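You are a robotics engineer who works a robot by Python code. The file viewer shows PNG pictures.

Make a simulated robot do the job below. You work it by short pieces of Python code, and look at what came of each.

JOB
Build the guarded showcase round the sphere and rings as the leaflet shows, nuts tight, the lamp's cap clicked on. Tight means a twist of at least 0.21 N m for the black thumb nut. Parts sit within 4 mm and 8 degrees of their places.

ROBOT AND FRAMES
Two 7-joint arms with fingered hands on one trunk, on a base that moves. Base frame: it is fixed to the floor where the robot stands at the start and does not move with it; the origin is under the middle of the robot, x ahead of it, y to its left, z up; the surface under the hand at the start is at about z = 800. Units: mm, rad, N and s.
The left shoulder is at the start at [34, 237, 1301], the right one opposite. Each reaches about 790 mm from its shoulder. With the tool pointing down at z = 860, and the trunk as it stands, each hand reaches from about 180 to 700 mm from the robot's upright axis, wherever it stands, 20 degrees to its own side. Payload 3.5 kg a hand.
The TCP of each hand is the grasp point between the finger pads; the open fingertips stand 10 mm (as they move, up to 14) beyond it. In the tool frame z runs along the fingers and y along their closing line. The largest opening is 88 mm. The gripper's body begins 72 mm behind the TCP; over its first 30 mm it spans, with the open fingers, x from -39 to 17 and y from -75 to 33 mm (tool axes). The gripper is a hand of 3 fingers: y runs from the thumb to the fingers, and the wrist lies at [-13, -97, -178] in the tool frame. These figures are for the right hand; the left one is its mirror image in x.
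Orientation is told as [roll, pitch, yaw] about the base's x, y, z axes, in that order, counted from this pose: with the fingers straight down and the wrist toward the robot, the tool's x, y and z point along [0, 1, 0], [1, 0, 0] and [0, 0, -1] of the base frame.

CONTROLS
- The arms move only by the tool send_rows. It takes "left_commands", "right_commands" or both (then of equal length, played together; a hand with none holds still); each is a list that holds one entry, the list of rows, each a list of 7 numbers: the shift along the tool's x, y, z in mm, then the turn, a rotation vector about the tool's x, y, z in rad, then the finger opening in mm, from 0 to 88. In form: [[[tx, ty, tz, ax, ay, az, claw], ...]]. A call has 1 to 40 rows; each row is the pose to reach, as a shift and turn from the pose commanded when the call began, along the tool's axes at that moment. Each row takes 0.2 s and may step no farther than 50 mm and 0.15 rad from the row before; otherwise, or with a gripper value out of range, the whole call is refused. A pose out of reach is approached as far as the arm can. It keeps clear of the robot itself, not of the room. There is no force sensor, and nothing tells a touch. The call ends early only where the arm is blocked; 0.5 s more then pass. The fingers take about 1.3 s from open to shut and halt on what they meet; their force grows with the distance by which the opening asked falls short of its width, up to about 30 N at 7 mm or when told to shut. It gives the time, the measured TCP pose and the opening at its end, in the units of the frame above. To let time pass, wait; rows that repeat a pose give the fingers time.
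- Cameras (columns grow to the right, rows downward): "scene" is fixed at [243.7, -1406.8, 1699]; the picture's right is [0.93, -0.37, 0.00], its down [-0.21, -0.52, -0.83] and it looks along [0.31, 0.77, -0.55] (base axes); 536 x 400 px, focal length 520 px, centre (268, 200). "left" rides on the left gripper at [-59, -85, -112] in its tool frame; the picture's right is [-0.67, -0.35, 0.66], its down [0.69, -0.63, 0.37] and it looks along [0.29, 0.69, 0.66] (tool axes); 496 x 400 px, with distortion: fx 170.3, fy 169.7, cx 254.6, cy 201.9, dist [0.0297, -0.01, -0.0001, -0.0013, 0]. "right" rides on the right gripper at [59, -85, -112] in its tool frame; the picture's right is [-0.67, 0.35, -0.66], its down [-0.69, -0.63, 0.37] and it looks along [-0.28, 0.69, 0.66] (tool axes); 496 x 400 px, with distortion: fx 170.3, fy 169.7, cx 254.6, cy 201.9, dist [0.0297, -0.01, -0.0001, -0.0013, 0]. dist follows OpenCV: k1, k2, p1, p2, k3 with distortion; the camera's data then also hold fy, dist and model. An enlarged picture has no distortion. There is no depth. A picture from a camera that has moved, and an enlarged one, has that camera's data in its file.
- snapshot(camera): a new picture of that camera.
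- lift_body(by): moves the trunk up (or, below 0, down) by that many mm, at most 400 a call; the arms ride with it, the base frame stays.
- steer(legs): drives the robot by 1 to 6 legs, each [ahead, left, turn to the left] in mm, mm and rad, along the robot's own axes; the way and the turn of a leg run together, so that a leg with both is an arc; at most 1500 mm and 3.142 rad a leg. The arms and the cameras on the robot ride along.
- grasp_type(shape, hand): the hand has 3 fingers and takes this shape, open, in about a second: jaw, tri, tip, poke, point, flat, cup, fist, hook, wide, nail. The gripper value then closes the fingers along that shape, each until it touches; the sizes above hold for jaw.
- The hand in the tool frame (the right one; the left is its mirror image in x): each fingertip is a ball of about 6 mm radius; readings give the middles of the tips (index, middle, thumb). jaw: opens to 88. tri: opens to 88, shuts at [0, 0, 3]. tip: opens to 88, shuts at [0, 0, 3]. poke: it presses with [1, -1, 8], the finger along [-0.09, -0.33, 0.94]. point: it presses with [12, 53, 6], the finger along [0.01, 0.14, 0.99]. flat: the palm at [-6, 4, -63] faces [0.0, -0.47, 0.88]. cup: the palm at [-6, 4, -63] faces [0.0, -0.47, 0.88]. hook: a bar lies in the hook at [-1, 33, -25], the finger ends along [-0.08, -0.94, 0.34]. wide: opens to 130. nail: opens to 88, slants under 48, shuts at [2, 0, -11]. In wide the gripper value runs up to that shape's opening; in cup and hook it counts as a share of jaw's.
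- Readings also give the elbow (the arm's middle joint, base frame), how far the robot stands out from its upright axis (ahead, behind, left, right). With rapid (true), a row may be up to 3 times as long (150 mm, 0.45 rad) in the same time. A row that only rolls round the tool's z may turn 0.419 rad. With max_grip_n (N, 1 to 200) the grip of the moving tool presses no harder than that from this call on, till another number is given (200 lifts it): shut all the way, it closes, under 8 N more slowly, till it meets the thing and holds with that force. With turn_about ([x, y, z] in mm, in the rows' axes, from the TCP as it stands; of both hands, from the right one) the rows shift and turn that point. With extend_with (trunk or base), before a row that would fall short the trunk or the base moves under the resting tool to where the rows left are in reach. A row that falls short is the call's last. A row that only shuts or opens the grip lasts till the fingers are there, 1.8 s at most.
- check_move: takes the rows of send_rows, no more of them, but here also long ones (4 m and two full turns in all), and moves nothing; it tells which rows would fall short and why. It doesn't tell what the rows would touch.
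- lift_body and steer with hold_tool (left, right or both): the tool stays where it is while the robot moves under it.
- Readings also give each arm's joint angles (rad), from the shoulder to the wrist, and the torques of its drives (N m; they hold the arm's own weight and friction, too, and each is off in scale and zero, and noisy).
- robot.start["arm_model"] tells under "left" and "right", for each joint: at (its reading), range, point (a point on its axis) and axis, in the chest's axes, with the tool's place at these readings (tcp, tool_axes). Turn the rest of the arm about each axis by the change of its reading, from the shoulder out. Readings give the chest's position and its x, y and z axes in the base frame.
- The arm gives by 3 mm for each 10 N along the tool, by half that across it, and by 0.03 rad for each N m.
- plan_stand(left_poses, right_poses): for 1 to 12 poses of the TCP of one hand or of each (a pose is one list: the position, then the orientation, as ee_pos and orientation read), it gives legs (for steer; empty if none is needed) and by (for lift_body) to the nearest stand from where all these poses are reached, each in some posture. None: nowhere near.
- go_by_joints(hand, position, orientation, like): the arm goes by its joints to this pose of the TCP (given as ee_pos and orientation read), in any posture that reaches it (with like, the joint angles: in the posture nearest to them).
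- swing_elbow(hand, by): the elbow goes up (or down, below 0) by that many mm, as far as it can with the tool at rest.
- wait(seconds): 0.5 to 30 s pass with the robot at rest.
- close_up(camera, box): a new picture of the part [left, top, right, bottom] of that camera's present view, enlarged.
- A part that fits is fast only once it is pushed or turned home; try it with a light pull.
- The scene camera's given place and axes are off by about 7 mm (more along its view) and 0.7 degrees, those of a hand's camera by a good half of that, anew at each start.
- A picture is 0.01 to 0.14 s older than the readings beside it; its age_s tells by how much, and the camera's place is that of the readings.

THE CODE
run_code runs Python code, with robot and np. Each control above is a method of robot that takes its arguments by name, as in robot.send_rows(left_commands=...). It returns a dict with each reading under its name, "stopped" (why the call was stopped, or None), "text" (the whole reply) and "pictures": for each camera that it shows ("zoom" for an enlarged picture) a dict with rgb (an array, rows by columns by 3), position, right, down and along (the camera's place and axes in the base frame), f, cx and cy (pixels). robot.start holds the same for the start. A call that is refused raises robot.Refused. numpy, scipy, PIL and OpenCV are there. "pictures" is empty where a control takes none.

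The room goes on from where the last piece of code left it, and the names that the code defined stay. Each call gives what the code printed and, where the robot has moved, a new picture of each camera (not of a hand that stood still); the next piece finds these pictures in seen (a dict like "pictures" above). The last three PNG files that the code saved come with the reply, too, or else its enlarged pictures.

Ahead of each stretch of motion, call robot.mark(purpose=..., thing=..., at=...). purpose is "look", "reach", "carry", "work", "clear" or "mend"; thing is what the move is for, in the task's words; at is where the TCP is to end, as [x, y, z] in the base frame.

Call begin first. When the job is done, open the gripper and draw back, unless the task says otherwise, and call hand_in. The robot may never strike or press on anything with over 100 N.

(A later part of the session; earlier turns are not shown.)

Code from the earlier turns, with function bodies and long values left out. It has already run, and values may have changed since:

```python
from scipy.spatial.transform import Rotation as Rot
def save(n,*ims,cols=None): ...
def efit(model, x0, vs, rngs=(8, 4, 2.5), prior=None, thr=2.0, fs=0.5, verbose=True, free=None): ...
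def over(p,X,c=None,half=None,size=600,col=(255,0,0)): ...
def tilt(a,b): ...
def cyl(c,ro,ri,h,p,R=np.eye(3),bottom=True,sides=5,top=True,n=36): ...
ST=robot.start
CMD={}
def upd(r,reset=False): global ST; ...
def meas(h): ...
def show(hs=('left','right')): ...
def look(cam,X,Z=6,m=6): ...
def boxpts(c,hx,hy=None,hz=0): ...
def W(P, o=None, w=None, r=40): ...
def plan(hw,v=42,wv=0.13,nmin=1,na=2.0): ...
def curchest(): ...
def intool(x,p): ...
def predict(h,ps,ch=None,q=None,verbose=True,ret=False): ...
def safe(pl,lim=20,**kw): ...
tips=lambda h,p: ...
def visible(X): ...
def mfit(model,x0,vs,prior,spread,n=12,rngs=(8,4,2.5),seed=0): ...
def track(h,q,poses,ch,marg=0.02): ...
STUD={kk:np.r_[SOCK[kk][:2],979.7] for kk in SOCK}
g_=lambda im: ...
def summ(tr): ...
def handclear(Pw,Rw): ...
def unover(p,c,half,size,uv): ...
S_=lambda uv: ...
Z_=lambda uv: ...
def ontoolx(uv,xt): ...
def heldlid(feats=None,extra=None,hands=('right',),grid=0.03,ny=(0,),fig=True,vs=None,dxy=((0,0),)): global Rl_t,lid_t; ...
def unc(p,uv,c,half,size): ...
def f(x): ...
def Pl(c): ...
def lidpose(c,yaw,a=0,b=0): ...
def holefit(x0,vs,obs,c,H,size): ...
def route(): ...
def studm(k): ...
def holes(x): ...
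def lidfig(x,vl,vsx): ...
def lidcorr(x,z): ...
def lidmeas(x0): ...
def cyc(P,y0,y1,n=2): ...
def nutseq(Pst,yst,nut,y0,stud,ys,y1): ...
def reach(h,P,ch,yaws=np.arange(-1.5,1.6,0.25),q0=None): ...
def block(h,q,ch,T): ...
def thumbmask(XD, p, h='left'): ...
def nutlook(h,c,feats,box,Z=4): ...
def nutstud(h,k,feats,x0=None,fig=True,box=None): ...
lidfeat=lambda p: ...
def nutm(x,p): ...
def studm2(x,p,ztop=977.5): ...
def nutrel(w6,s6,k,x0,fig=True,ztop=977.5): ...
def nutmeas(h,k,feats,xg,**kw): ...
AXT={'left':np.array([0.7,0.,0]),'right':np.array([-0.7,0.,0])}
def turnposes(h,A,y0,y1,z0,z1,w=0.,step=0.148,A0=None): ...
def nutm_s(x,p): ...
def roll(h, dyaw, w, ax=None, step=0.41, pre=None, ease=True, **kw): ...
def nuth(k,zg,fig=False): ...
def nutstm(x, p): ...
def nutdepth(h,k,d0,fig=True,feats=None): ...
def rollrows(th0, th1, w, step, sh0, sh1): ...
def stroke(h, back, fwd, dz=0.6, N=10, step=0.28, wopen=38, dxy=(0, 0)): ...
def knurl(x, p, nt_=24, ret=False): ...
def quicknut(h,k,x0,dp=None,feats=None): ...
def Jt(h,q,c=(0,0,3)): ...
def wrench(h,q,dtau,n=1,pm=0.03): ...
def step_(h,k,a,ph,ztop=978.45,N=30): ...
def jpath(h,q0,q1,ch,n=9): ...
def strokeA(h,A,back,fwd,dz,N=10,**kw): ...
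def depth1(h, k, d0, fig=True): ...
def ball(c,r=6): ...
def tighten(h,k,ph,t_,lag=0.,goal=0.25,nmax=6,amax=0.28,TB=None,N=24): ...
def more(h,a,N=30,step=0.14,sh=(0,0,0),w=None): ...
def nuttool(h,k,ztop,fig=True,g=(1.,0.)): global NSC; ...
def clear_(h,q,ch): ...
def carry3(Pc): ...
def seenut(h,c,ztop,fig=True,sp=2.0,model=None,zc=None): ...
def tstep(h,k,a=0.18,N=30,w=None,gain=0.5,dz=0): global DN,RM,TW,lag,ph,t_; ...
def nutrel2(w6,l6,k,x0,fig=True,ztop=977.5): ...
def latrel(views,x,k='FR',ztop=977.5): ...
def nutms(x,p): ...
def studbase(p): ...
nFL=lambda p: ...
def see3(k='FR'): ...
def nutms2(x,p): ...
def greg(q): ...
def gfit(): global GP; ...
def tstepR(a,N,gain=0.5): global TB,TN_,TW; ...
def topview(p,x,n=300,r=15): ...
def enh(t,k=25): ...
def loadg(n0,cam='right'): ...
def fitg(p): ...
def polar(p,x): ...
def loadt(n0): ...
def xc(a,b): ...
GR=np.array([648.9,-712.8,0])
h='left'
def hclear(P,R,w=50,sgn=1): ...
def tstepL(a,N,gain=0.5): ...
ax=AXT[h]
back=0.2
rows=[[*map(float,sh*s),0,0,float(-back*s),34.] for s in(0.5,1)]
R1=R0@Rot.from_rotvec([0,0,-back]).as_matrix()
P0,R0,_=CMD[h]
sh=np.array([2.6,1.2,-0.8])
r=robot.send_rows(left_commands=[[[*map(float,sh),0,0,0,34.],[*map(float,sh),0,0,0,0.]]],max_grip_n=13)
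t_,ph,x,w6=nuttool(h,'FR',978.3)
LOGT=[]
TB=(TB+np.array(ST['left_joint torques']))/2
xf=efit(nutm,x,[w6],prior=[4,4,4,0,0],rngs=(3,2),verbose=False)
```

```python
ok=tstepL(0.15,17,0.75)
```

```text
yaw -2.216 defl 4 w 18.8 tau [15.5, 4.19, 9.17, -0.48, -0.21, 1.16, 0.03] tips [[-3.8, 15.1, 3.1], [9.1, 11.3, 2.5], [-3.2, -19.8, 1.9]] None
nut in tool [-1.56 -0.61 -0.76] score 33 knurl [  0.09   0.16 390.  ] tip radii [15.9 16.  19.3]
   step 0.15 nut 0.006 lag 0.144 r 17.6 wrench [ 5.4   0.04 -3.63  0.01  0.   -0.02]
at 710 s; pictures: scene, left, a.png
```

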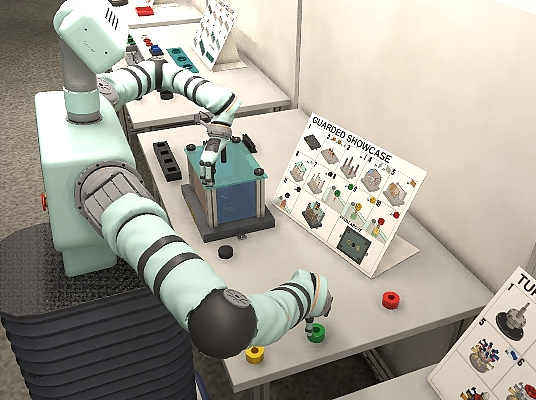

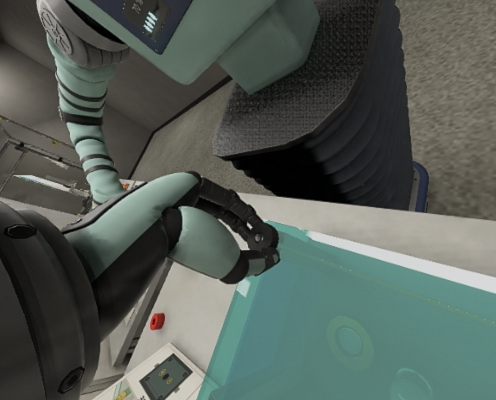

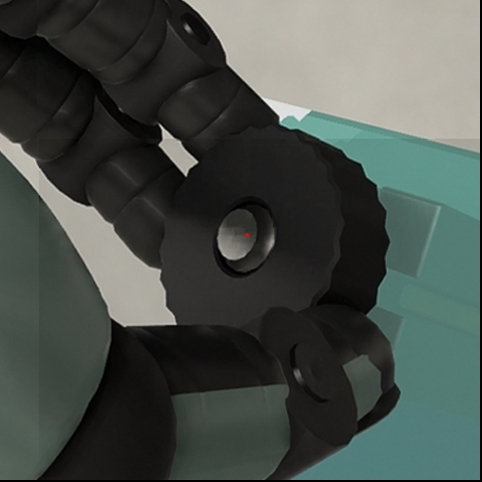

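```python
ok=tstepL(0.16,21,1.0)
```

```text
yaw -2.378 defl 2 w 16.7 tau [14.05, 5.08, 7.09, 1.66, 0.53, 0.25, 0.09] tips [[-3.8, 15.1, 3.1], [8.8, 9.5, 2.2], [0.8, -17.8, 2.1]] None
nut in tool [-4.17 -0.79 -0.75] score 50 knurl [  0.09   0.13 437.  ] tip radii [15.9 16.6 17.7]
   step 0.16 nut 0.003 lag 0.301 r 17.0 wrench [-2.48  0.47 -2.91  0.01  0.    0.21]
at 711 s; pictures: scene, left, a.png
```

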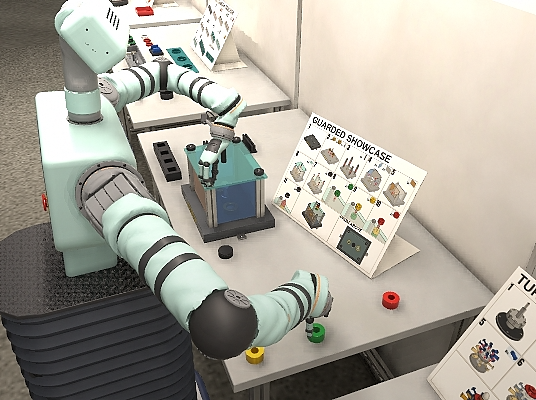

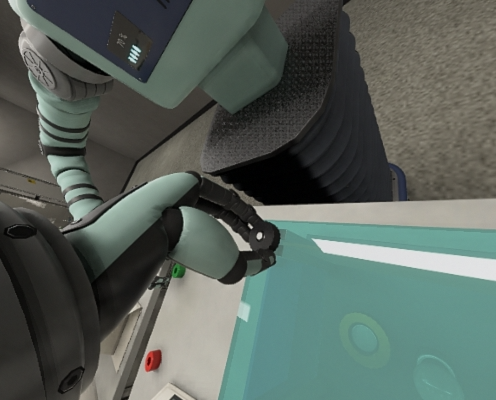

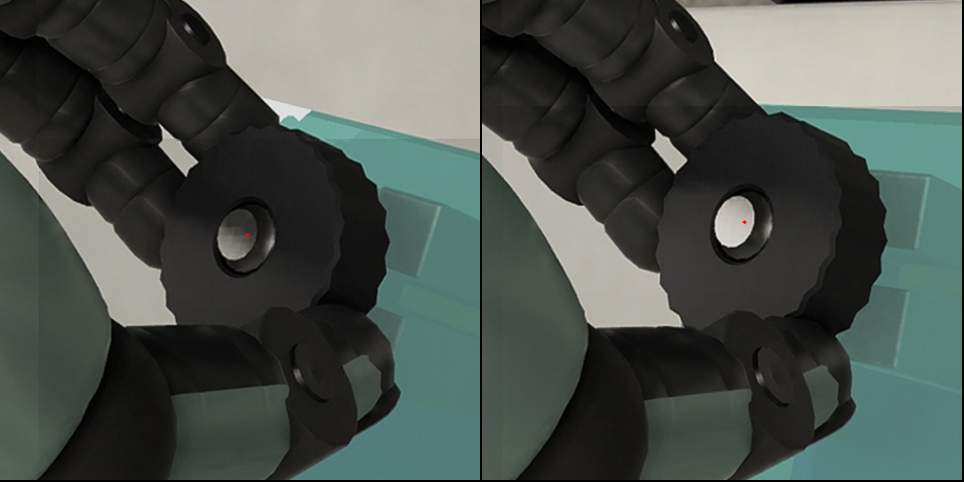

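```python
ok=tstepL(0.16,24,0.5)
```

```text
yaw -2.532 defl 8 w 15.8 tau [13.34, 4.6, 5.58, 2.02, 0.69, -0.71, 0.29] tips [[-3.9, 15.7, 4.2], [9.3, 8.6, 3.0], [-1.4, -18.2, 2.0]] None
nut in tool [-3.66 -1.53 -0.72] score 54 knurl [  0.08   0.15 399.  ] tip radii [17.2 16.5 16.8]
   step 0.16 nut 0.008 lag 0.453 r 16.8 wrench [-8.86  0.17 -1.94  0.01 -0.    0.22]
at 712 s; pictures: scene, left, a.png
```

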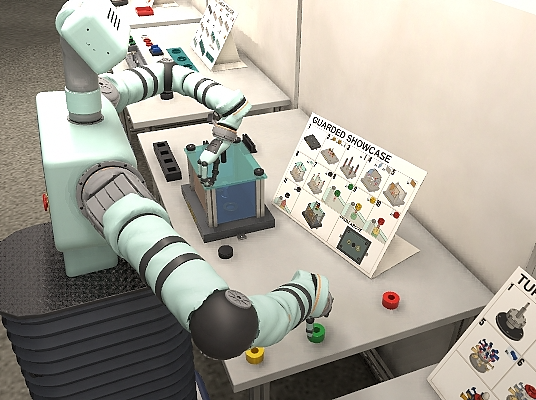

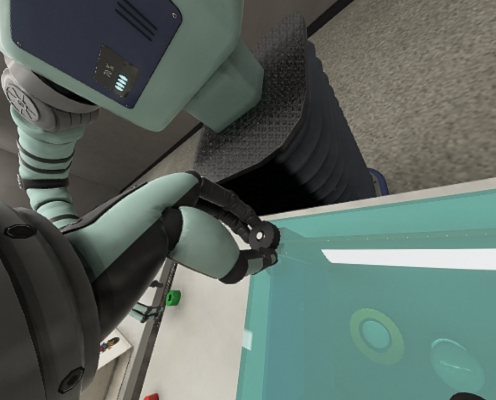

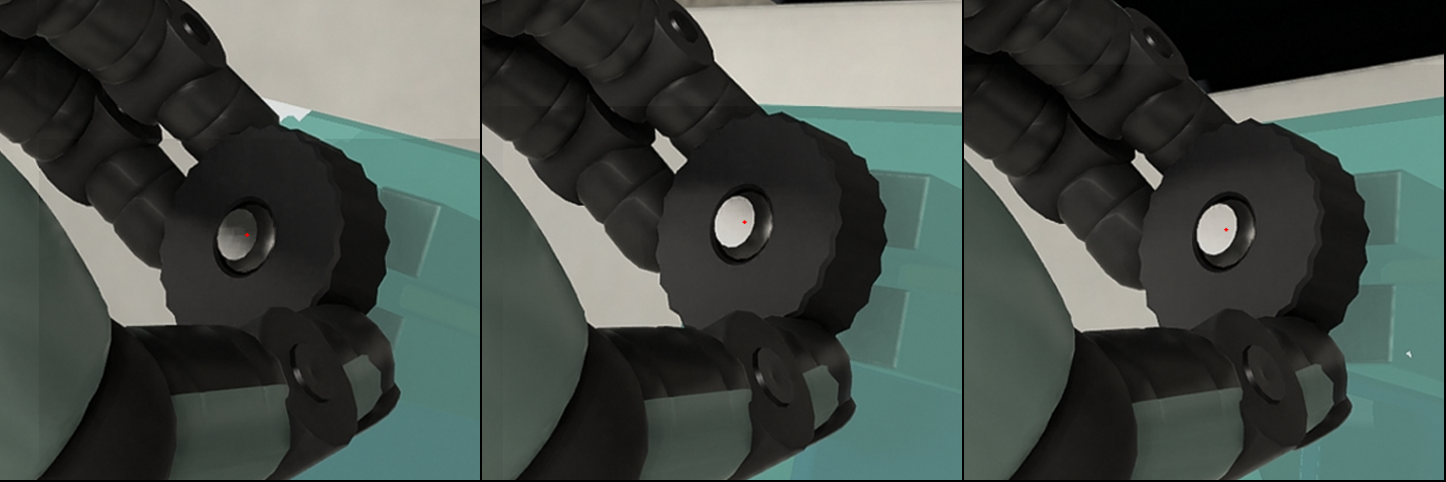

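```python
ok=tstepL(0.16,26,0.4)
```

```text
yaw -2.7 defl 0 w 10.3 tau [13.94, 8.56, 6.48, -1.61, -1.09, -2.72, 0.25] tips [[-5.8, 3.6, 1.3], [9.2, 6.8, 1.4], [5.1, 6.1, -6.5]] None
nut in tool [-3.32 -6.18 -0.32] score 41 knurl [  0.08   0.06 448.  ] tip radii [10.1 18.  14.9]
   step 0.16 nut -0.000 lag 0.613 r 14.5 wrench [-14.34 -11.3   -4.47   0.    -0.01   0.36]
at 713 s; pictures: scene, left, a.png
```

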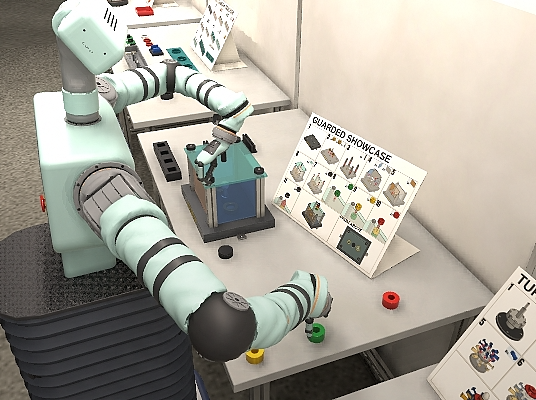

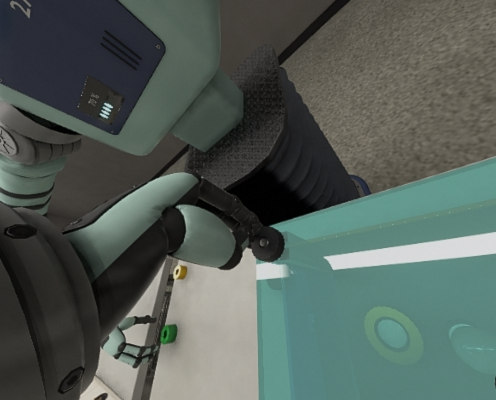

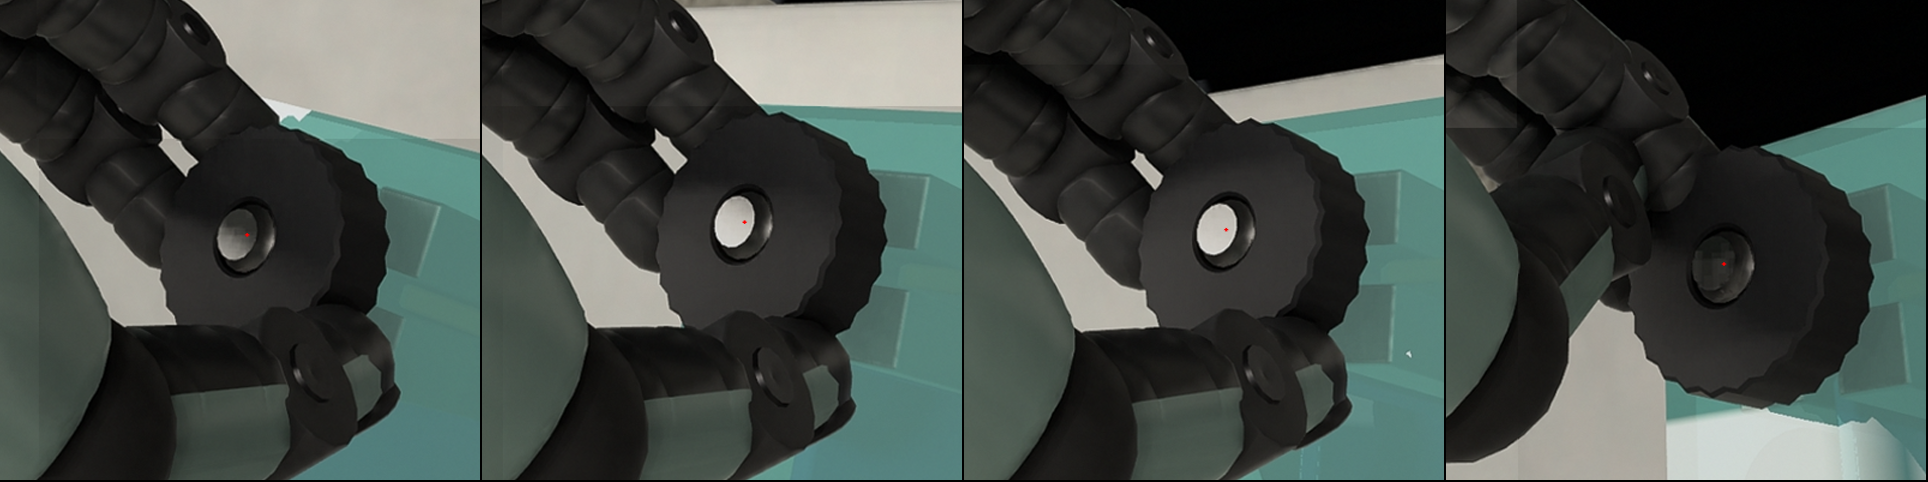

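```python
w6=look(h,boxpts(STUD['FR'],28,28,18),Z=6);w6['dp']=np.zeros(6);P,R=meas(h)
xf=mfit(nutm,np.r_[(P+R@[-3.3,-6.2,0])[:2],978,0,0],[w6],[4,4,4,0,0],np.array([1,1,1.5,0,0]),n=10,rngs=(8,4,2.5));tt=intool(xf,w6)[0];print(tt,knurl(xf,w6))
save('a.png',over(w6,visible(nutm(xf,w6)[0]),c=xf[:3],half=190,size=600))
r=robot.wait(seconds=0.5);upd(r);LOGT.append((ST['left_joint angles'],ST['left_joint torques']));show((h,))
for q_,t_2 in LOGT[-2:]:
    w_=wrench(h,q_,np.array(t_2)-TB)[0];print(w_,'about nut',w_[5]-(tt[0]*w_[1]-tt[1]*w_[0])/1e3)
```

```text
fit [ 547.4634 -267.1358  980.1157    0.        0.    ] inl [(70, 140)] in1px 0.70 med 0.53
scores [48, 45, 44, 39, 39, 37, 20, 18, 15, 11]
[-3.65 -7.66 -1.97] (np.float64(0.12721753012063322), np.float64(0.13920732832691166), 523)
t 713.7 stopped None base [238.6, -402.0, 0.011] chest [238.4, -404.8, 1191.6]
left [542.1, -274.5, 978.8] [-0.005, -0.002, -2.699] w 0.8 | meas-cmd [ -4.5  -11.17   0.9 ] [3.66 3.95 0.99] 
   elbow [528.0, 27.0, 1164.6] q [1.236, 1.007, -1.136, 2.068, 2.623, -1.765, -0.899] 
   tau [13.94, 9.94, 6.6, -2.79, -1.77, -3.6, 0.13] tips [[-5.1, 3.0, 2.7], [8.3, 1.4, 1.5], [0.1, 9.6, -6.0]]
[-14.34 -11.3   -4.47   0.    -0.01   0.36] about nut 0.4299470948716244
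[-16.5  -15.72  -4.75   0.    -0.01   0.54] about nut 0.6058159655864461
at 714 s; pictures: scene, left, a.png
```

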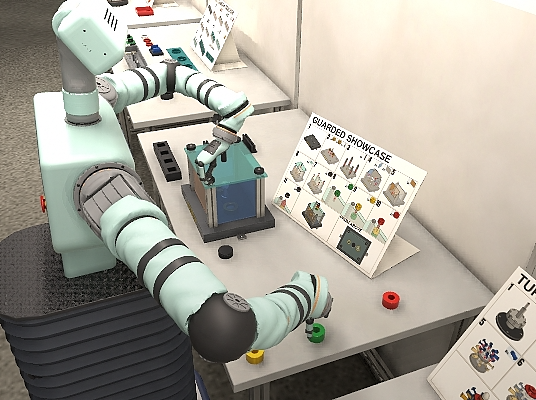

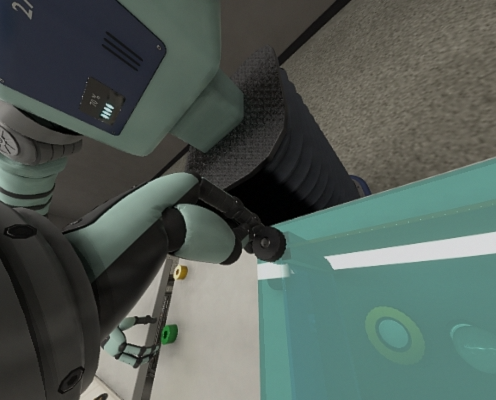

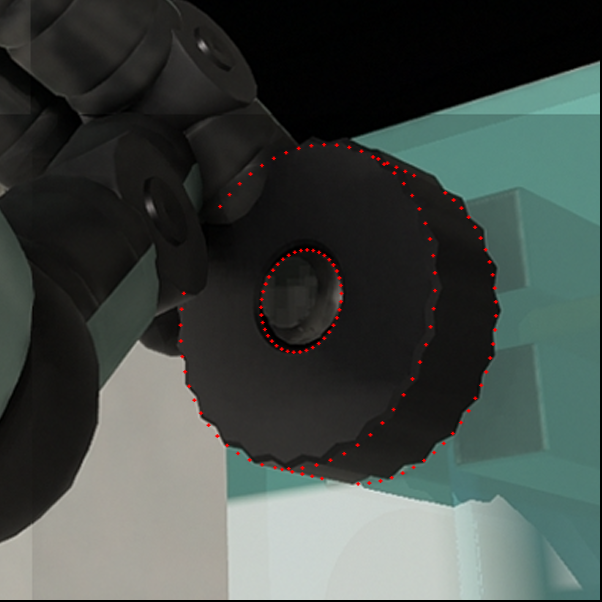

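```python
robot.mark(purpose='mend',thing='thumb nut',at=[546,-267,987])
P0,R0,_=CMD[h];rows=[[0,1.,-3,0,0,0,6.],[0,2.,-7,0,0,0,10.],[0,2.,-10,0,0,0,16.],[0,1.,-10.,0,0,0,28.],[0,0,-10.,0,0,0,38.]]
r=robot.send_rows(left_commands=[rows]);upd(r);CMD[h]=[P0+R0@np.array([0,0,-10.]),R0,38.];show((h,));print(r['stopped'])
t_,ph,x,w6=nuttool(h,'FR',978.3);xf=efit(nutm,x,[w6],prior=[4,4,4,0,0],rngs=(3,2),verbose=False);print('free',intool(xf,w6)[0],knurl(xf,w6),CMD[h][0])
T1=np.array(ST['left_joint torques'])
for q_,t_2 in LOGT: print(wrench(h,q_,np.array(t_2)-T1)[0])
```

```text
t 715.4 stopped None base [238.7, -401.9, 0.011] chest [241.8, -400.0, 1191.7]
left [546.0, -266.9, 987.5] [-0.005, 0.003, -2.699] w 37.3 | meas-cmd [-0.6  -3.57 -0.4 ] [ 5.8  -0.57  1.01] 
   elbow [529.1, 29.3, 1173.6] q [1.257, 1.025, -1.131, 2.073, 2.651, -1.777, -0.892] 
   tau [14.34, 4.73, 7.33, 0.52, 0.11, 0.37, 0.17] tips [[-4.8, 24.9, 3.2], [9.7, 24.1, 2.7], [0.0, -27.4, 2.2]]
None
nut in tool [ 1.06 -1.57  9.52] score 51 knurl [  0.1    0.14 462.  ] tip radii [27.1 27.1 25.9]
free [ 1.09 -1.53  9.57] (np.float64(0.09955497683177605), np.float64(0.13133053487567825), 458) [ 546.6  -263.33  987.9 ]
[ 5.87  0.8  -1.69 -0.    0.   -0.03]
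[-2.    1.18 -0.99  0.    0.    0.19]
[-8.36  0.84  0.    0.   -0.    0.21]
[-13.82 -10.65  -2.46  -0.    -0.     0.35]
[-15.98 -15.08  -2.75  -0.01  -0.     0.52]
at 715 s; pictures: scene, left, a.png
```

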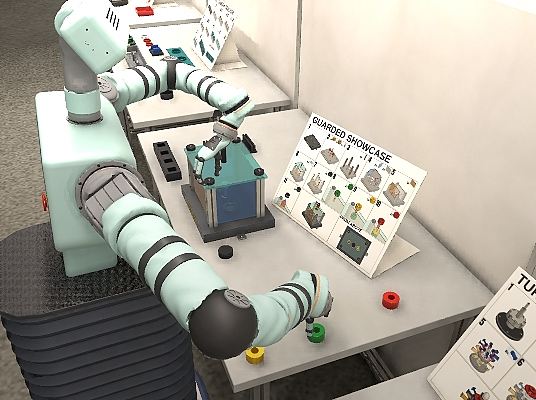

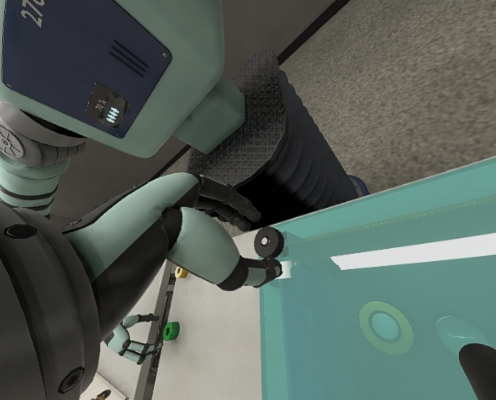

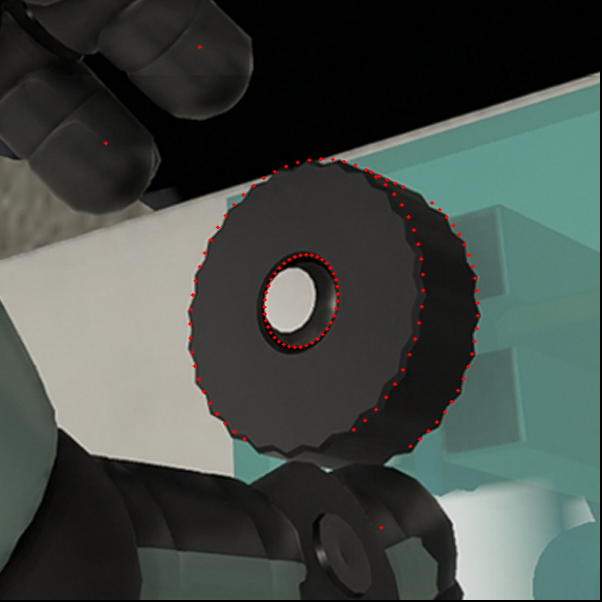

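```python
for q_,t_2 in LOGT:
    d=np.array(t_2)-T1;w_=wrench(h,q_,d)[0];print(w_,'res',(d-Jt(h,q_)@w_).round(2));w2,s2=wrench(h,q_,d,pm=1.0);print('      free moments',w2,s2)
print(Jt(h,LOGT[-1][0]).round(3))
s6=look('scene',boxpts([590,-220,1040],120,120,110),Z=5);save('a.png',over(s6,np.array([[618.8,-168.4,1044]]),c=[590,-220,1040],half=200,size=800))
```

```text
[ 5.87  0.8  -1.69 -0.    0.   -0.03] res [-0.42  0.12  0.15 -0.    0.    0.01 -0.  ]
      free moments [ 5.21  0.42 -1.63 -0.09  0.13 -0.1 ] [2.45 1.57 1.43 0.31 0.46 0.26]
[-2.    1.18 -0.99  0.    0.    0.19] res [-0.12  0.63  0.01  0.25 -0.01  0.03 -0.01]
      free moments [-4.27  1.11 -1.17  0.    0.45 -0.05] [2.49 1.43 1.4  0.29 0.47 0.26]
[-8.36  0.84  0.    0.   -0.    0.21] res [ 0.51 -1.11  0.01 -0.03 -0.01 -0.05  0.02]
      free moments [-5.23  1.55 -0.16  0.17 -0.61  0.54] [2.49 1.38 1.38 0.29 0.47 0.26]
[-13.82 -10.65  -2.46  -0.    -0.     0.35] res [-0.42 -1.71  0.17 -0.86  0.06 -0.1   0.01]
      free moments [ -8.66 -12.72  -1.64  -0.49  -1.03   0.88] [2.45 1.41 1.38 0.29 0.46 0.25]
[-15.98 -15.08  -2.75  -0.01  -0.     0.52] res [-0.82 -1.83  0.23 -1.19  0.08 -0.12  0.01]
      free moments [-10.4  -18.13  -1.56  -0.73  -1.12   1.1 ] [2.45 1.41 1.37 0.29 0.46 0.25]
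[[ 0.16 -0.14 -0.25  0.85  0.43  0.29]
 [-0.21 -0.27 -0.02  0.42 -0.25 -0.87]
 [ 0.19 -0.1  -0.25  0.33  0.94 -0.11]
 [-0.09  0.28 -0.04 -0.03  0.13  0.99]
 [-0.03  0.18 -0.1  -0.99 -0.16 -0.01]
 [ 0.12  0.11 -0.05 -0.54  0.24 -0.81]
 [-0.03  0.01 -0.01  0.   -0.6  -0.8 ]]
at 715 s; pictures: a.png
```

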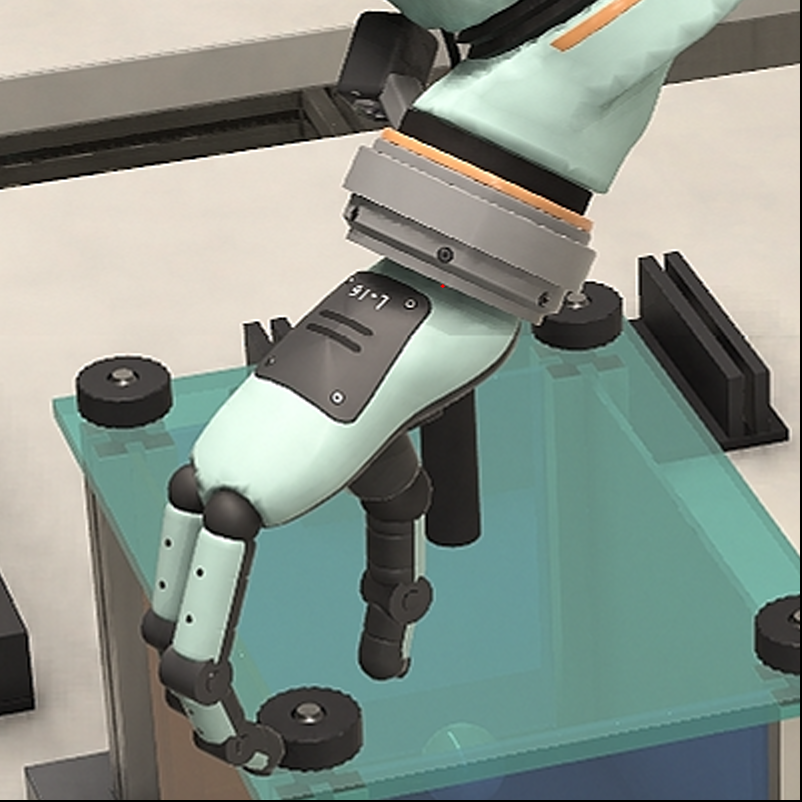

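```python
robot.mark(purpose='reach',thing='thumb nut',at=[546,-267,977])
AXT['left']=np.array([-0.3,0.,0.]);P0,R0,_=CMD[h];ax=AXT[h];back=0.5;A=np.array([547.4,-264.9])
sh=R0.T@np.r_[A-(P0+R0@ax)[:2],977.0-P0[2]];print(sh)
rows=[[*map(float,sh*s),0,0,float(-back*s),36.] for s in(0.2,0.48,0.76,1)]
r=robot.send_rows(left_commands=[rows],turn_about=[float(v) for v in ax]);upd(r)
R1=R0@Rot.from_rotvec([0,0,-back]).as_matrix();CMD[h]=[P0+R0@ax+R0@sh-R1@ax,R1,36.];show((h,))
def unl(h,k='FR',n=2):
    global t_,ph,x,w6,xf
    t_,ph,x,w6=nuttool(h,k,978.3);xf=efit(nutm,x,[w6],prior=[4,4,4,0,0],rngs=(3,2),verbose=False);xf=efit(nutm,xf,[w6],prior=[4,4,4,0,0],rngs=(3,2),verbose=False);print('free',intool(xf,w6)[0],np.round(knurl(xf,w6),3),CMD[h][0]);return intool(xf,w6)[0]
tf=unl(h);TB=np.array(ST['left_joint torques'])
```

```text
[ 2.07 -0.05 10.9 ]
t 716.7 stopped None base [238.7, -402.0, 0.011] chest [241.6, -401.0, 1192.3]
left [546.8, -269.4, 976.2] [-0.006, 0.004, -2.195] w 36.8 | meas-cmd [-0.84 -4.32 -0.8 ] [6.76 2.51 5.01] 
   elbow [498.0, 61.3, 1162.3] q [1.129, 1.154, -1.065, 2.187, 2.389, -1.422, -0.651] 
   tau [12.25, 5.13, 7.39, 0.11, 0.21, 0.43, 0.09] tips [[-4.8, 24.4, 2.4], [10.2, 24.3, 3.2], [0.1, -25.4, 1.9]]
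nut in tool [-0.56 -0.24 -1.46] score 51 knurl [  0.09   0.14 528.  ] tip radii [25.  26.8 25.2]
free [-1.42 -1.64 -3.42] [  0.1    0.16 568.  ] [ 547.64 -265.08  977.  ]
at 717 s; pictures: scene, left, a.png
```

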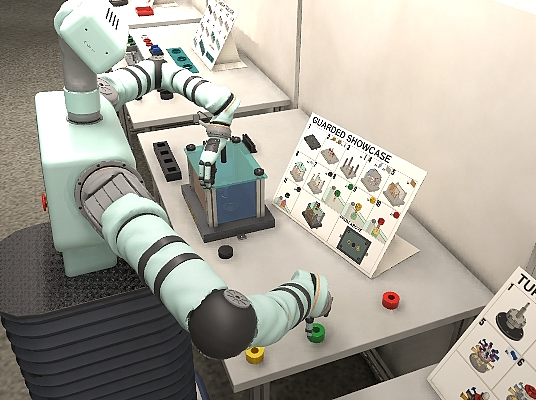

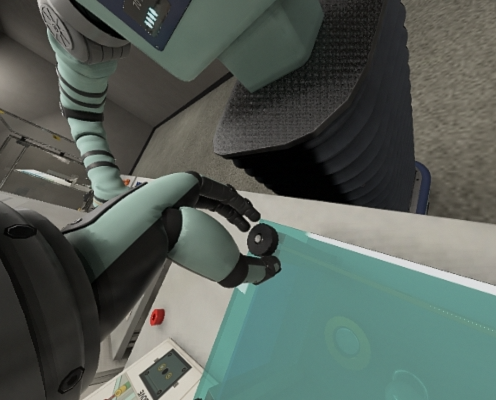

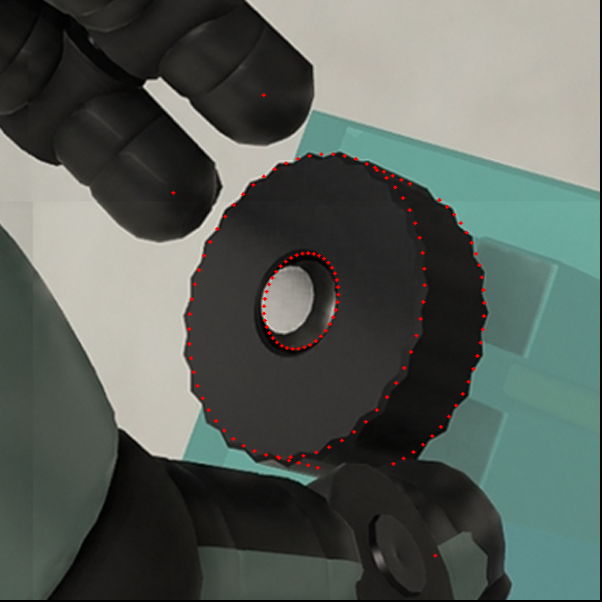

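```python
robot.mark(purpose='work',thing='thumb nut',at=[546,-267,977])
r=robot.send_rows(left_commands=[[[0,0,0,0,0,0,0.]]],max_grip_n=15);upd(r);CMD[h][2]=0.;show((h,))
tf=unl(h);print(wrench(h,ST['left_joint angles'],np.array(ST['left_joint torques'])-TB)[0])
```

```text
t 718.0 stopped None base [238.7, -402.0, 0.011] chest [241.6, -401.5, 1192.3]
left [547.4, -270.0, 976.9] [-0.004, 0.006, -2.2] w 20.7 | meas-cmd [-0.24 -4.92 -0.1 ] [ 7.2  -0.3   0.01] 
   elbow [498.0, 61.3, 1162.3] q [1.129, 1.152, -1.065, 2.187, 2.393, -1.422, -0.653] 
   tau [12.85, 5.27, 6.72, 0.46, 0.12, 0.25, 0.18] tips [[-4.8, 14.5, 3.0], [9.6, 11.3, 4.0], [0.8, -21.5, 3.4]]
nut in tool [-1.71 -2.44 -1.3 ] score 48 knurl [  0.1    0.15 447.  ] tip radii [17.2 17.8 19.2]
free [-1.82 -2.6  -1.52] [  0.1    0.15 446.  ] [ 547.64 -265.08  977.  ]
[-1.03 -0.55  0.88  0.    0.   -0.07]
at 718 s; pictures: scene, left, a.png
```

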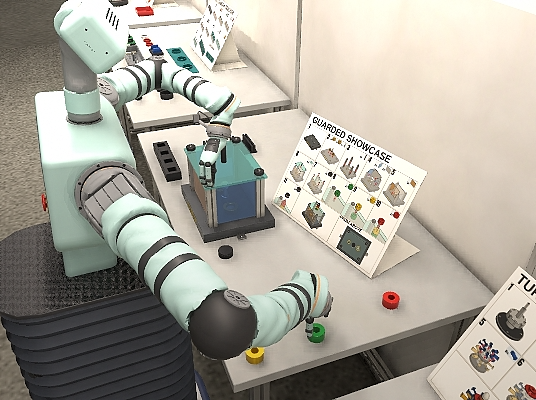

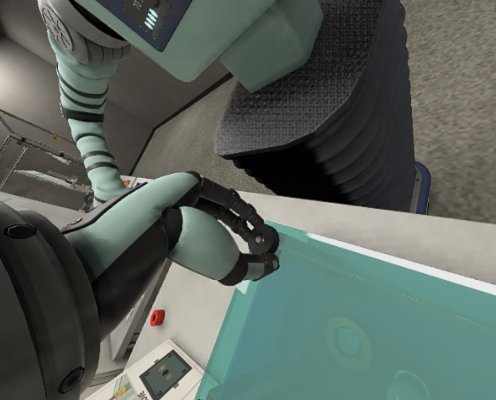

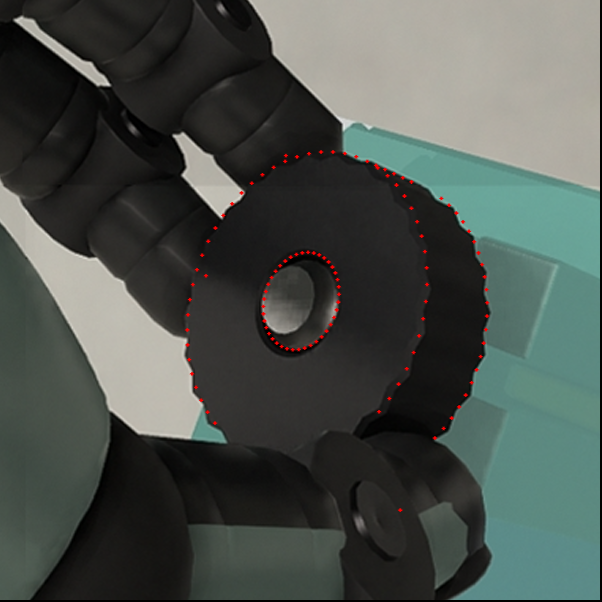

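```python
def flick(h,ths,N,ax,sh=(0,0,0)):
    global t_,ph
    P0,R0,_=CMD[h];ax=np.array(ax,float);sh=np.array(sh,float);a=ths[-1]
    r=robot.send_rows(**{h+'_commands':[[[*map(float,sh*t/a),0,0,float(t),0.] for t in ths]]},turn_about=[float(v) for v in ax],max_grip_n=N);upd(r)
    R1=R0@Rot.from_rotvec([0,0,a]).as_matrix();CMD[h]=[P0+R0@(ax+sh)-R1@ax,R1,0.];show((h,));LOGT.append((ST[h+'_joint angles'],ST[h+'_joint torques']))
    print('wrench',wrench(h,ST[h+'_joint angles'],np.array(ST[h+'_joint torques'])-TB)[0])
TB=(TB+np.array(ST['left_joint torques']))/2;LOGT=[]
flick(h,[0.1,0.35,0.6],23,[-1.0,-2.0,0],[-1.0,0,0]);tf=unl(h)
```

```text
t 719.1 stopped None base [238.7, -402.1, 0.011] chest [242.4, -403.7, 1192.8]
left [547.0, -270.9, 976.7] [-0.002, -0.005, -2.795] w 17.1 | meas-cmd [ 1.35 -7.01 -0.3 ] [0.2  5.38 4.99] 
   elbow [534.4, 18.7, 1164.1] q [1.251, 0.984, -1.152, 2.046, 2.66, -1.833, -0.944] 
   tau [13.53, 4.79, 5.19, 1.43, 0.46, -1.22, 0.32] tips [[-3.3, 14.9, 2.6], [9.8, 7.9, 1.7], [-7.2, -18.8, 1.5]]
wrench [-10.49   0.12  -1.87   0.01  -0.01   0.26]
nut in tool [-3.77 -1.37 -1.36] score 42 knurl [  0.08   0.16 311.  ] tip radii [16.3 16.4 17.8]
free [-3.61 -1.09 -0.95] [  0.09   0.16 312.  ] [ 545.65 -263.89  977.  ]
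at 719 s; pictures: scene, left, a.png
```

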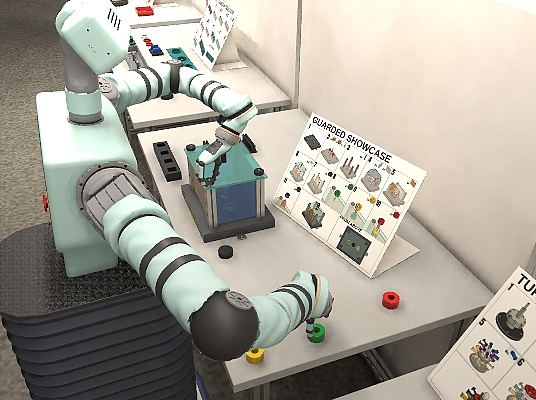

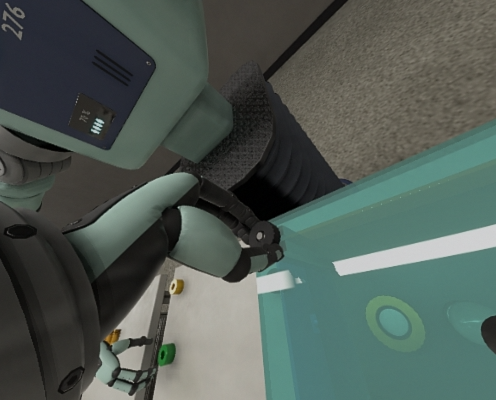

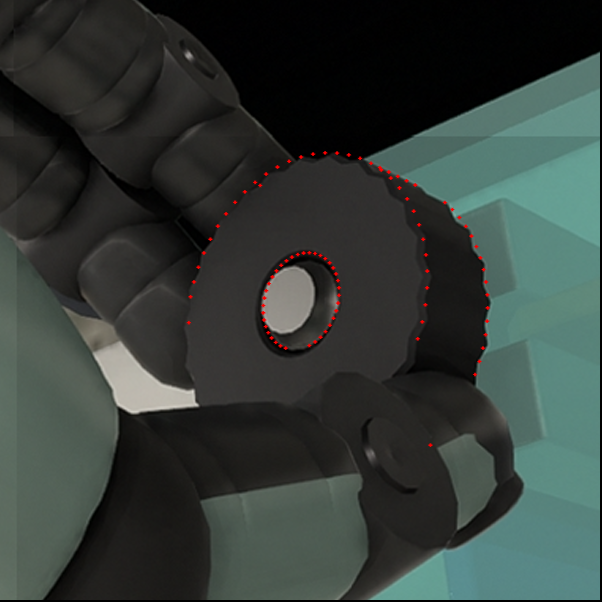

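```python
flick(h,[0.16],23,[-3.5,-1.2,0],[-0.5,0,0]);tf=unl(h)
```

```text
t 719.8 stopped None base [238.7, -401.9, 0.011] chest [242.2, -401.7, 1191.9]
left [545.1, -269.2, 976.1] [-0.004, 0.004, -2.951] w 17.1 | meas-cmd [ 0.2  -5.82 -0.9 ] [ 4.67 -3.19  9.01] 
   elbow [542.4, 10.3, 1169.3] q [1.286, 0.946, -1.182, 2.032, 2.704, -1.929, -1.0] 
   tau [13.52, 4.77, 5.41, 1.08, 0.4, -0.7, 0.12] tips [[-1.4, 13.9, 3.1], [10.0, 9.6, 2.8], [-6.1, -19.4, 1.9]]
wrench [-6.49  1.25 -0.96  0.   -0.01  0.33]
nut in tool [-1.5  -2.82 -1.46] score 32 knurl [  0.08   0.15 301.  ] tip radii [16.7 16.9 17.2]
free [-1.43 -2.74 -1.35] [  0.08   0.16 307.  ] [ 544.9  -263.38  977.  ]
at 720 s; pictures: scene, left, a.png
```

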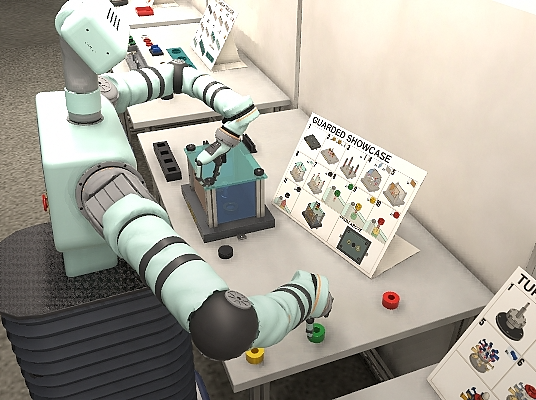

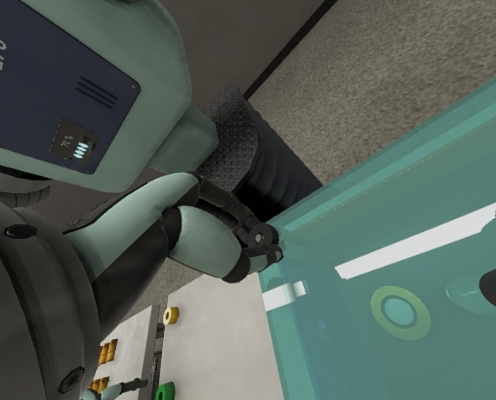

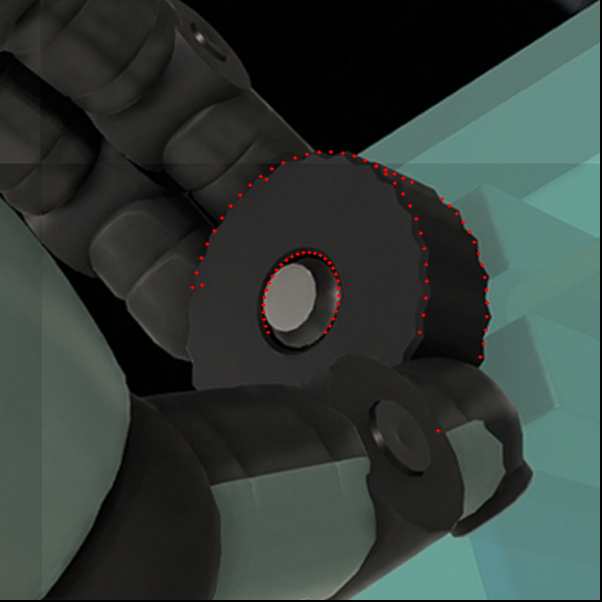

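```python
flick(h,[0.11],23,[-1.5,-2.5,0],[0.3,0,0]);tf=unl(h)
```

```text
t 720.5 stopped None base [238.5, -402.1, 0.011] chest [238.5, -405.1, 1191.9]
left [539.6, -270.7, 976.2] [-0.004, -0.004, -3.067] w 12.8 | meas-cmd [-5.15 -7.27 -0.8 ] [3.7  4.28 2.99] 
   elbow [551.1, -1.2, 1167.9] q [1.309, 0.915, -1.206, 2.021, 2.74, -1.995, -1.044] 
   tau [16.53, 6.56, 8.01, -2.07, -1.11, -2.19, 0.14] tips [[-2.6, 8.3, 1.2], [8.8, 7.1, 2.4], [11.0, 1.8, -6.3]]
wrench [-10.68  -9.51  -7.57   0.    -0.01   0.43]
nut in tool [-1.49 -7.36 -1.48] score 28 knurl [  0.05   0.06 365.  ] tip radii [15.7 17.7 15.5]
free [-2.61 -9.21 -3.37] [  0.09   0.17 526.  ] [ 544.75 -263.43  977.  ]
at 721 s; pictures: scene, left, a.png
```

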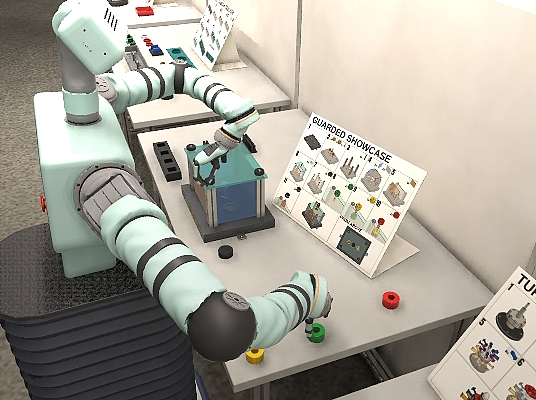

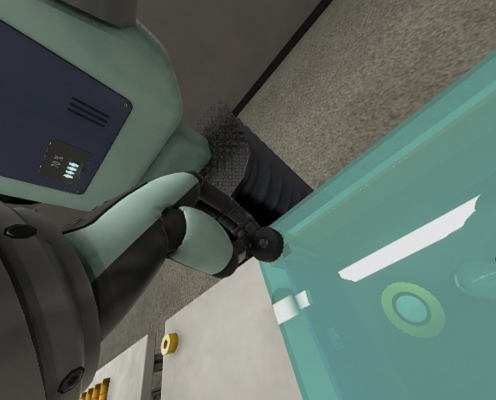

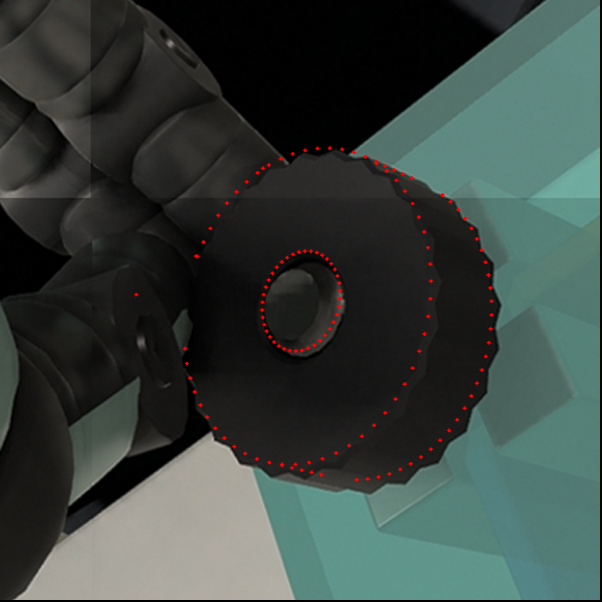

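```python
robot.mark(purpose='clear',thing='thumb nut',at=[700,10,1055])
P0,R0,_=CMD[h];rows=[[0,1.,-3,0,0,0,8.],[0,2.,-8,0,0,0,12.],[0,2.,-14,0,0,0,18.],[0,1.,-20.,0,0,0,28.],[0,0,-24.,0,0,0,38.]]
r=robot.send_rows(left_commands=[rows]);upd(r);CMD[h]=[P0+R0@np.array([0,0,-24.]),R0,38.];show((h,));print(r['stopped'])
tf=unl(h);T1=np.array(ST['left_joint torques'])
for q_,t_2 in LOGT: print(wrench(h,q_,np.array(t_2)-T1)[0])
P0=CMD[h][0].copy()
pl=plan({h:[W(P0+[-4,0,35],-2.85,42,r=20),W([535,-200,1062],-2.1,46,r=50),W([580,-50,1068],-1.5,54,r=70),W([700,10,1055],-1.35,60)]})
tr=track(h,np.array(ST['left_joint angles']),[(a,b) for a,b,_ in pl[h]],curchest());hc=[int(hclear(a,b,w,-1)) for a,b,w in pl[h]];print(summ(tr),hc,tr[-1][0]);q=predict(h,pl[h])
```

```text
t 722.1 stopped None base [238.7, -402.0, 0.011] chest [240.6, -401.5, 1191.6]
left [544.3, -268.6, 1000.8] [-0.004, -0.002, -3.067] w 34.3 | meas-cmd [-0.45 -5.17 -0.2 ] [3.84 2.29 3.  ] 
   elbow [548.9, -0.5, 1184.2] q [1.37, 0.939, -1.199, 2.03, 2.815, -2.011, -1.021] 
   tau [15.68, 3.96, 7.4, 0.02, 0.16, 0.18, 0.16] tips [[-4.8, 23.8, 3.0], [8.7, 25.0, 3.3], [0.2, -25.1, 2.2]]
None
nut in tool [ 0.14 -4.55 22.65] score 49 knurl [  0.1    0.15 419.  ] tip radii [28.8 30.8 20.6]
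free [ 0.18 -4.37 22.98] [  0.1    0.12 421.  ] [ 544.75 -263.43 1001.  ]
[-10.19   1.88   1.49   0.    -0.     0.23]
[-6.16  3.03  2.54 -0.    0.    0.3 ]
[-10.31  -7.72  -3.98  -0.    -0.     0.39]
ok 1 lim 0.02 obs 66 col 260 chest 185 jump 0.58 [18, 35, 45, 52, 56, 53, 40, 32, 31, 41, 40, 36, 61, 79, 70, 67, 67] [ 1.06  1.56 -0.94  1.43  2.79 -1.62 -0.81]
left end elbow [ 404.05  116.93 1231.43] q [ 1.06  1.56 -0.94  1.43  2.79 -1.62 -0.81] bad [] column 260 
   near: {}
at 722 s; pictures: scene, left, a.png
```

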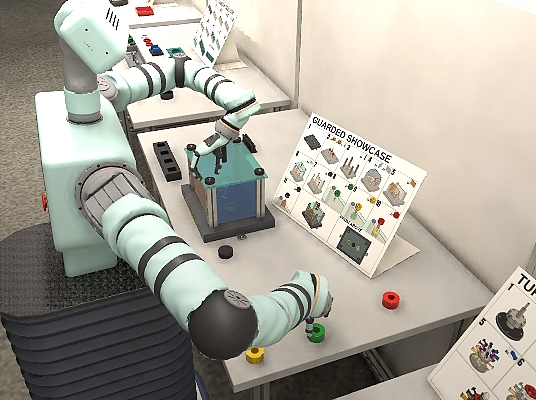

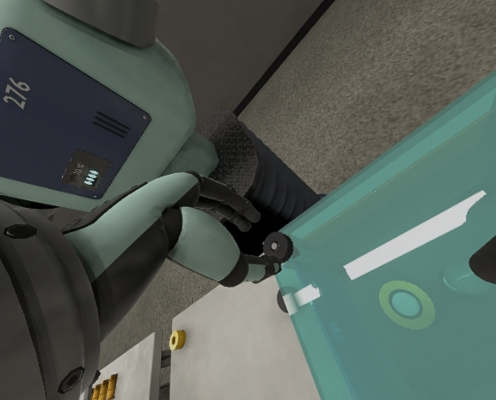

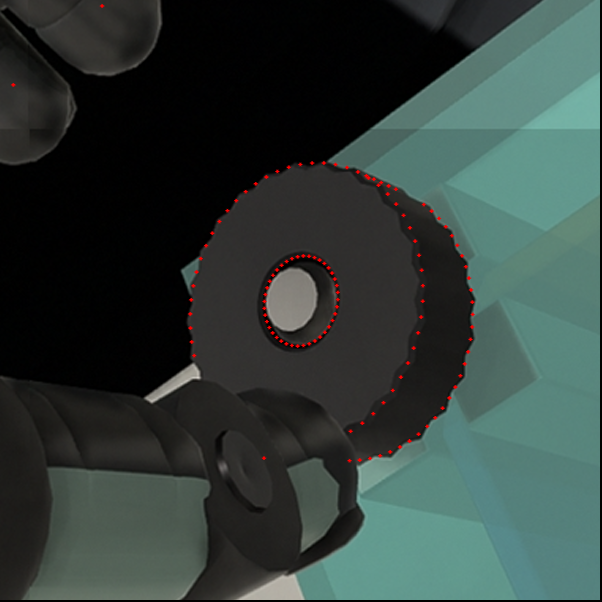

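```python
pl=plan({h:[W(P0+[-3,5,14],-2.6,42,r=20),W([535,-215,1050],-1.9,46,r=50),W([580,-50,1068],-1.42,54,r=70),W([700,10,1055],-1.35,60)]})
tr=track(h,np.array(ST['left_joint angles']),[(a,b) for a,b,_ in pl[h]],curchest());hc=[int(hclear(a,b,w,-1)) for a,b,w in pl[h]];print(summ(tr),hc,tr[-1][0],[round(float(t[2]),2) for t in tr])
assert min(hc[2:])>22 and all(t[1] for t in tr) and max(np.abs(a[0]-b[0]).max() for a,b in zip(tr[1:],tr[:-1]))<0.35
safe(pl)
h='right'
RM_=lambda x,p: thumbmask(cyl(x[:3],19.61,8.44,21.03,p,tilt(x[3],x[4]),n=60),p)
def seering(h,c,ztop,model=RM_,fig=True,sp=2.5):
    w6=look(h,boxpts(np.r_[c[:2],ztop-8],36,36,20),Z=6);w6['dp']=np.zeros(6);P,R=meas(h);zt=ztop+0.6*(P[2]-CMD[h][0][2])
    x=mfit(model,np.r_[c[:2],zt,0,0],[w6],[4,4,0,0,0],np.array([sp,sp,0,0,0]),n=14,rngs=(14,8,4,2.5));xf=efit(model,x,[w6],prior=[4,4,4,0,0],rngs=(3,2),verbose=False);xf=efit(model,xf,[w6],prior=[4,4,4,0,0],rngs=(3,2),verbose=False)
    print('in tool',intool(x,w6)[0],'free depth',intool(xf,w6)[0])
    if fig: save('a.png',over(w6,np.vstack([visible(model(xf,w6)[0]),tips(h,w6)]),c=x[:3],half=250,size=700))
    return x,xf,w6
x,xf,w6=seering(h,GR,821.3)
```

```text
ok 1 lim 0.03 obs 59 col 258 chest 185 jump 0.18 [12, 15, 20, 24, 29, 34, 40, 47, 40, 36, 38, 34, 31, 61, 78, 70, 67, 67] [ 1.1   1.57 -0.99  1.43  2.8  -1.6  -0.82] [0.05, 0.08, 0.11, 0.14, 0.17, 0.19, 0.22, 0.24, 0.24, 0.22, 0.21, 0.14, 0.08, 0.04, 0.03, 0.05, 0.06, 0.06]
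Traceback (most recent call last):
  File "code404", line 3, in <module>
    assert min(hc[2:])>22 and all(t[1] for t in tr) and max(np.abs(a[0]-b[0]).max() for a,b in zip(tr[1:],tr[:-1]))<0.35
           ^^^^^^^^^^^^^^^^^^^^^^^^^^^^^^^^^^^^^^^^^^^^^^^^^^^^^^^^^^^^^^^^^^^^^^^^^^^^^^^^^^^^^^^^^^^^^^^^^^^^^^^^^^^^^
AssertionError
at 722 s; pictures: none, as the robot has not moved
```

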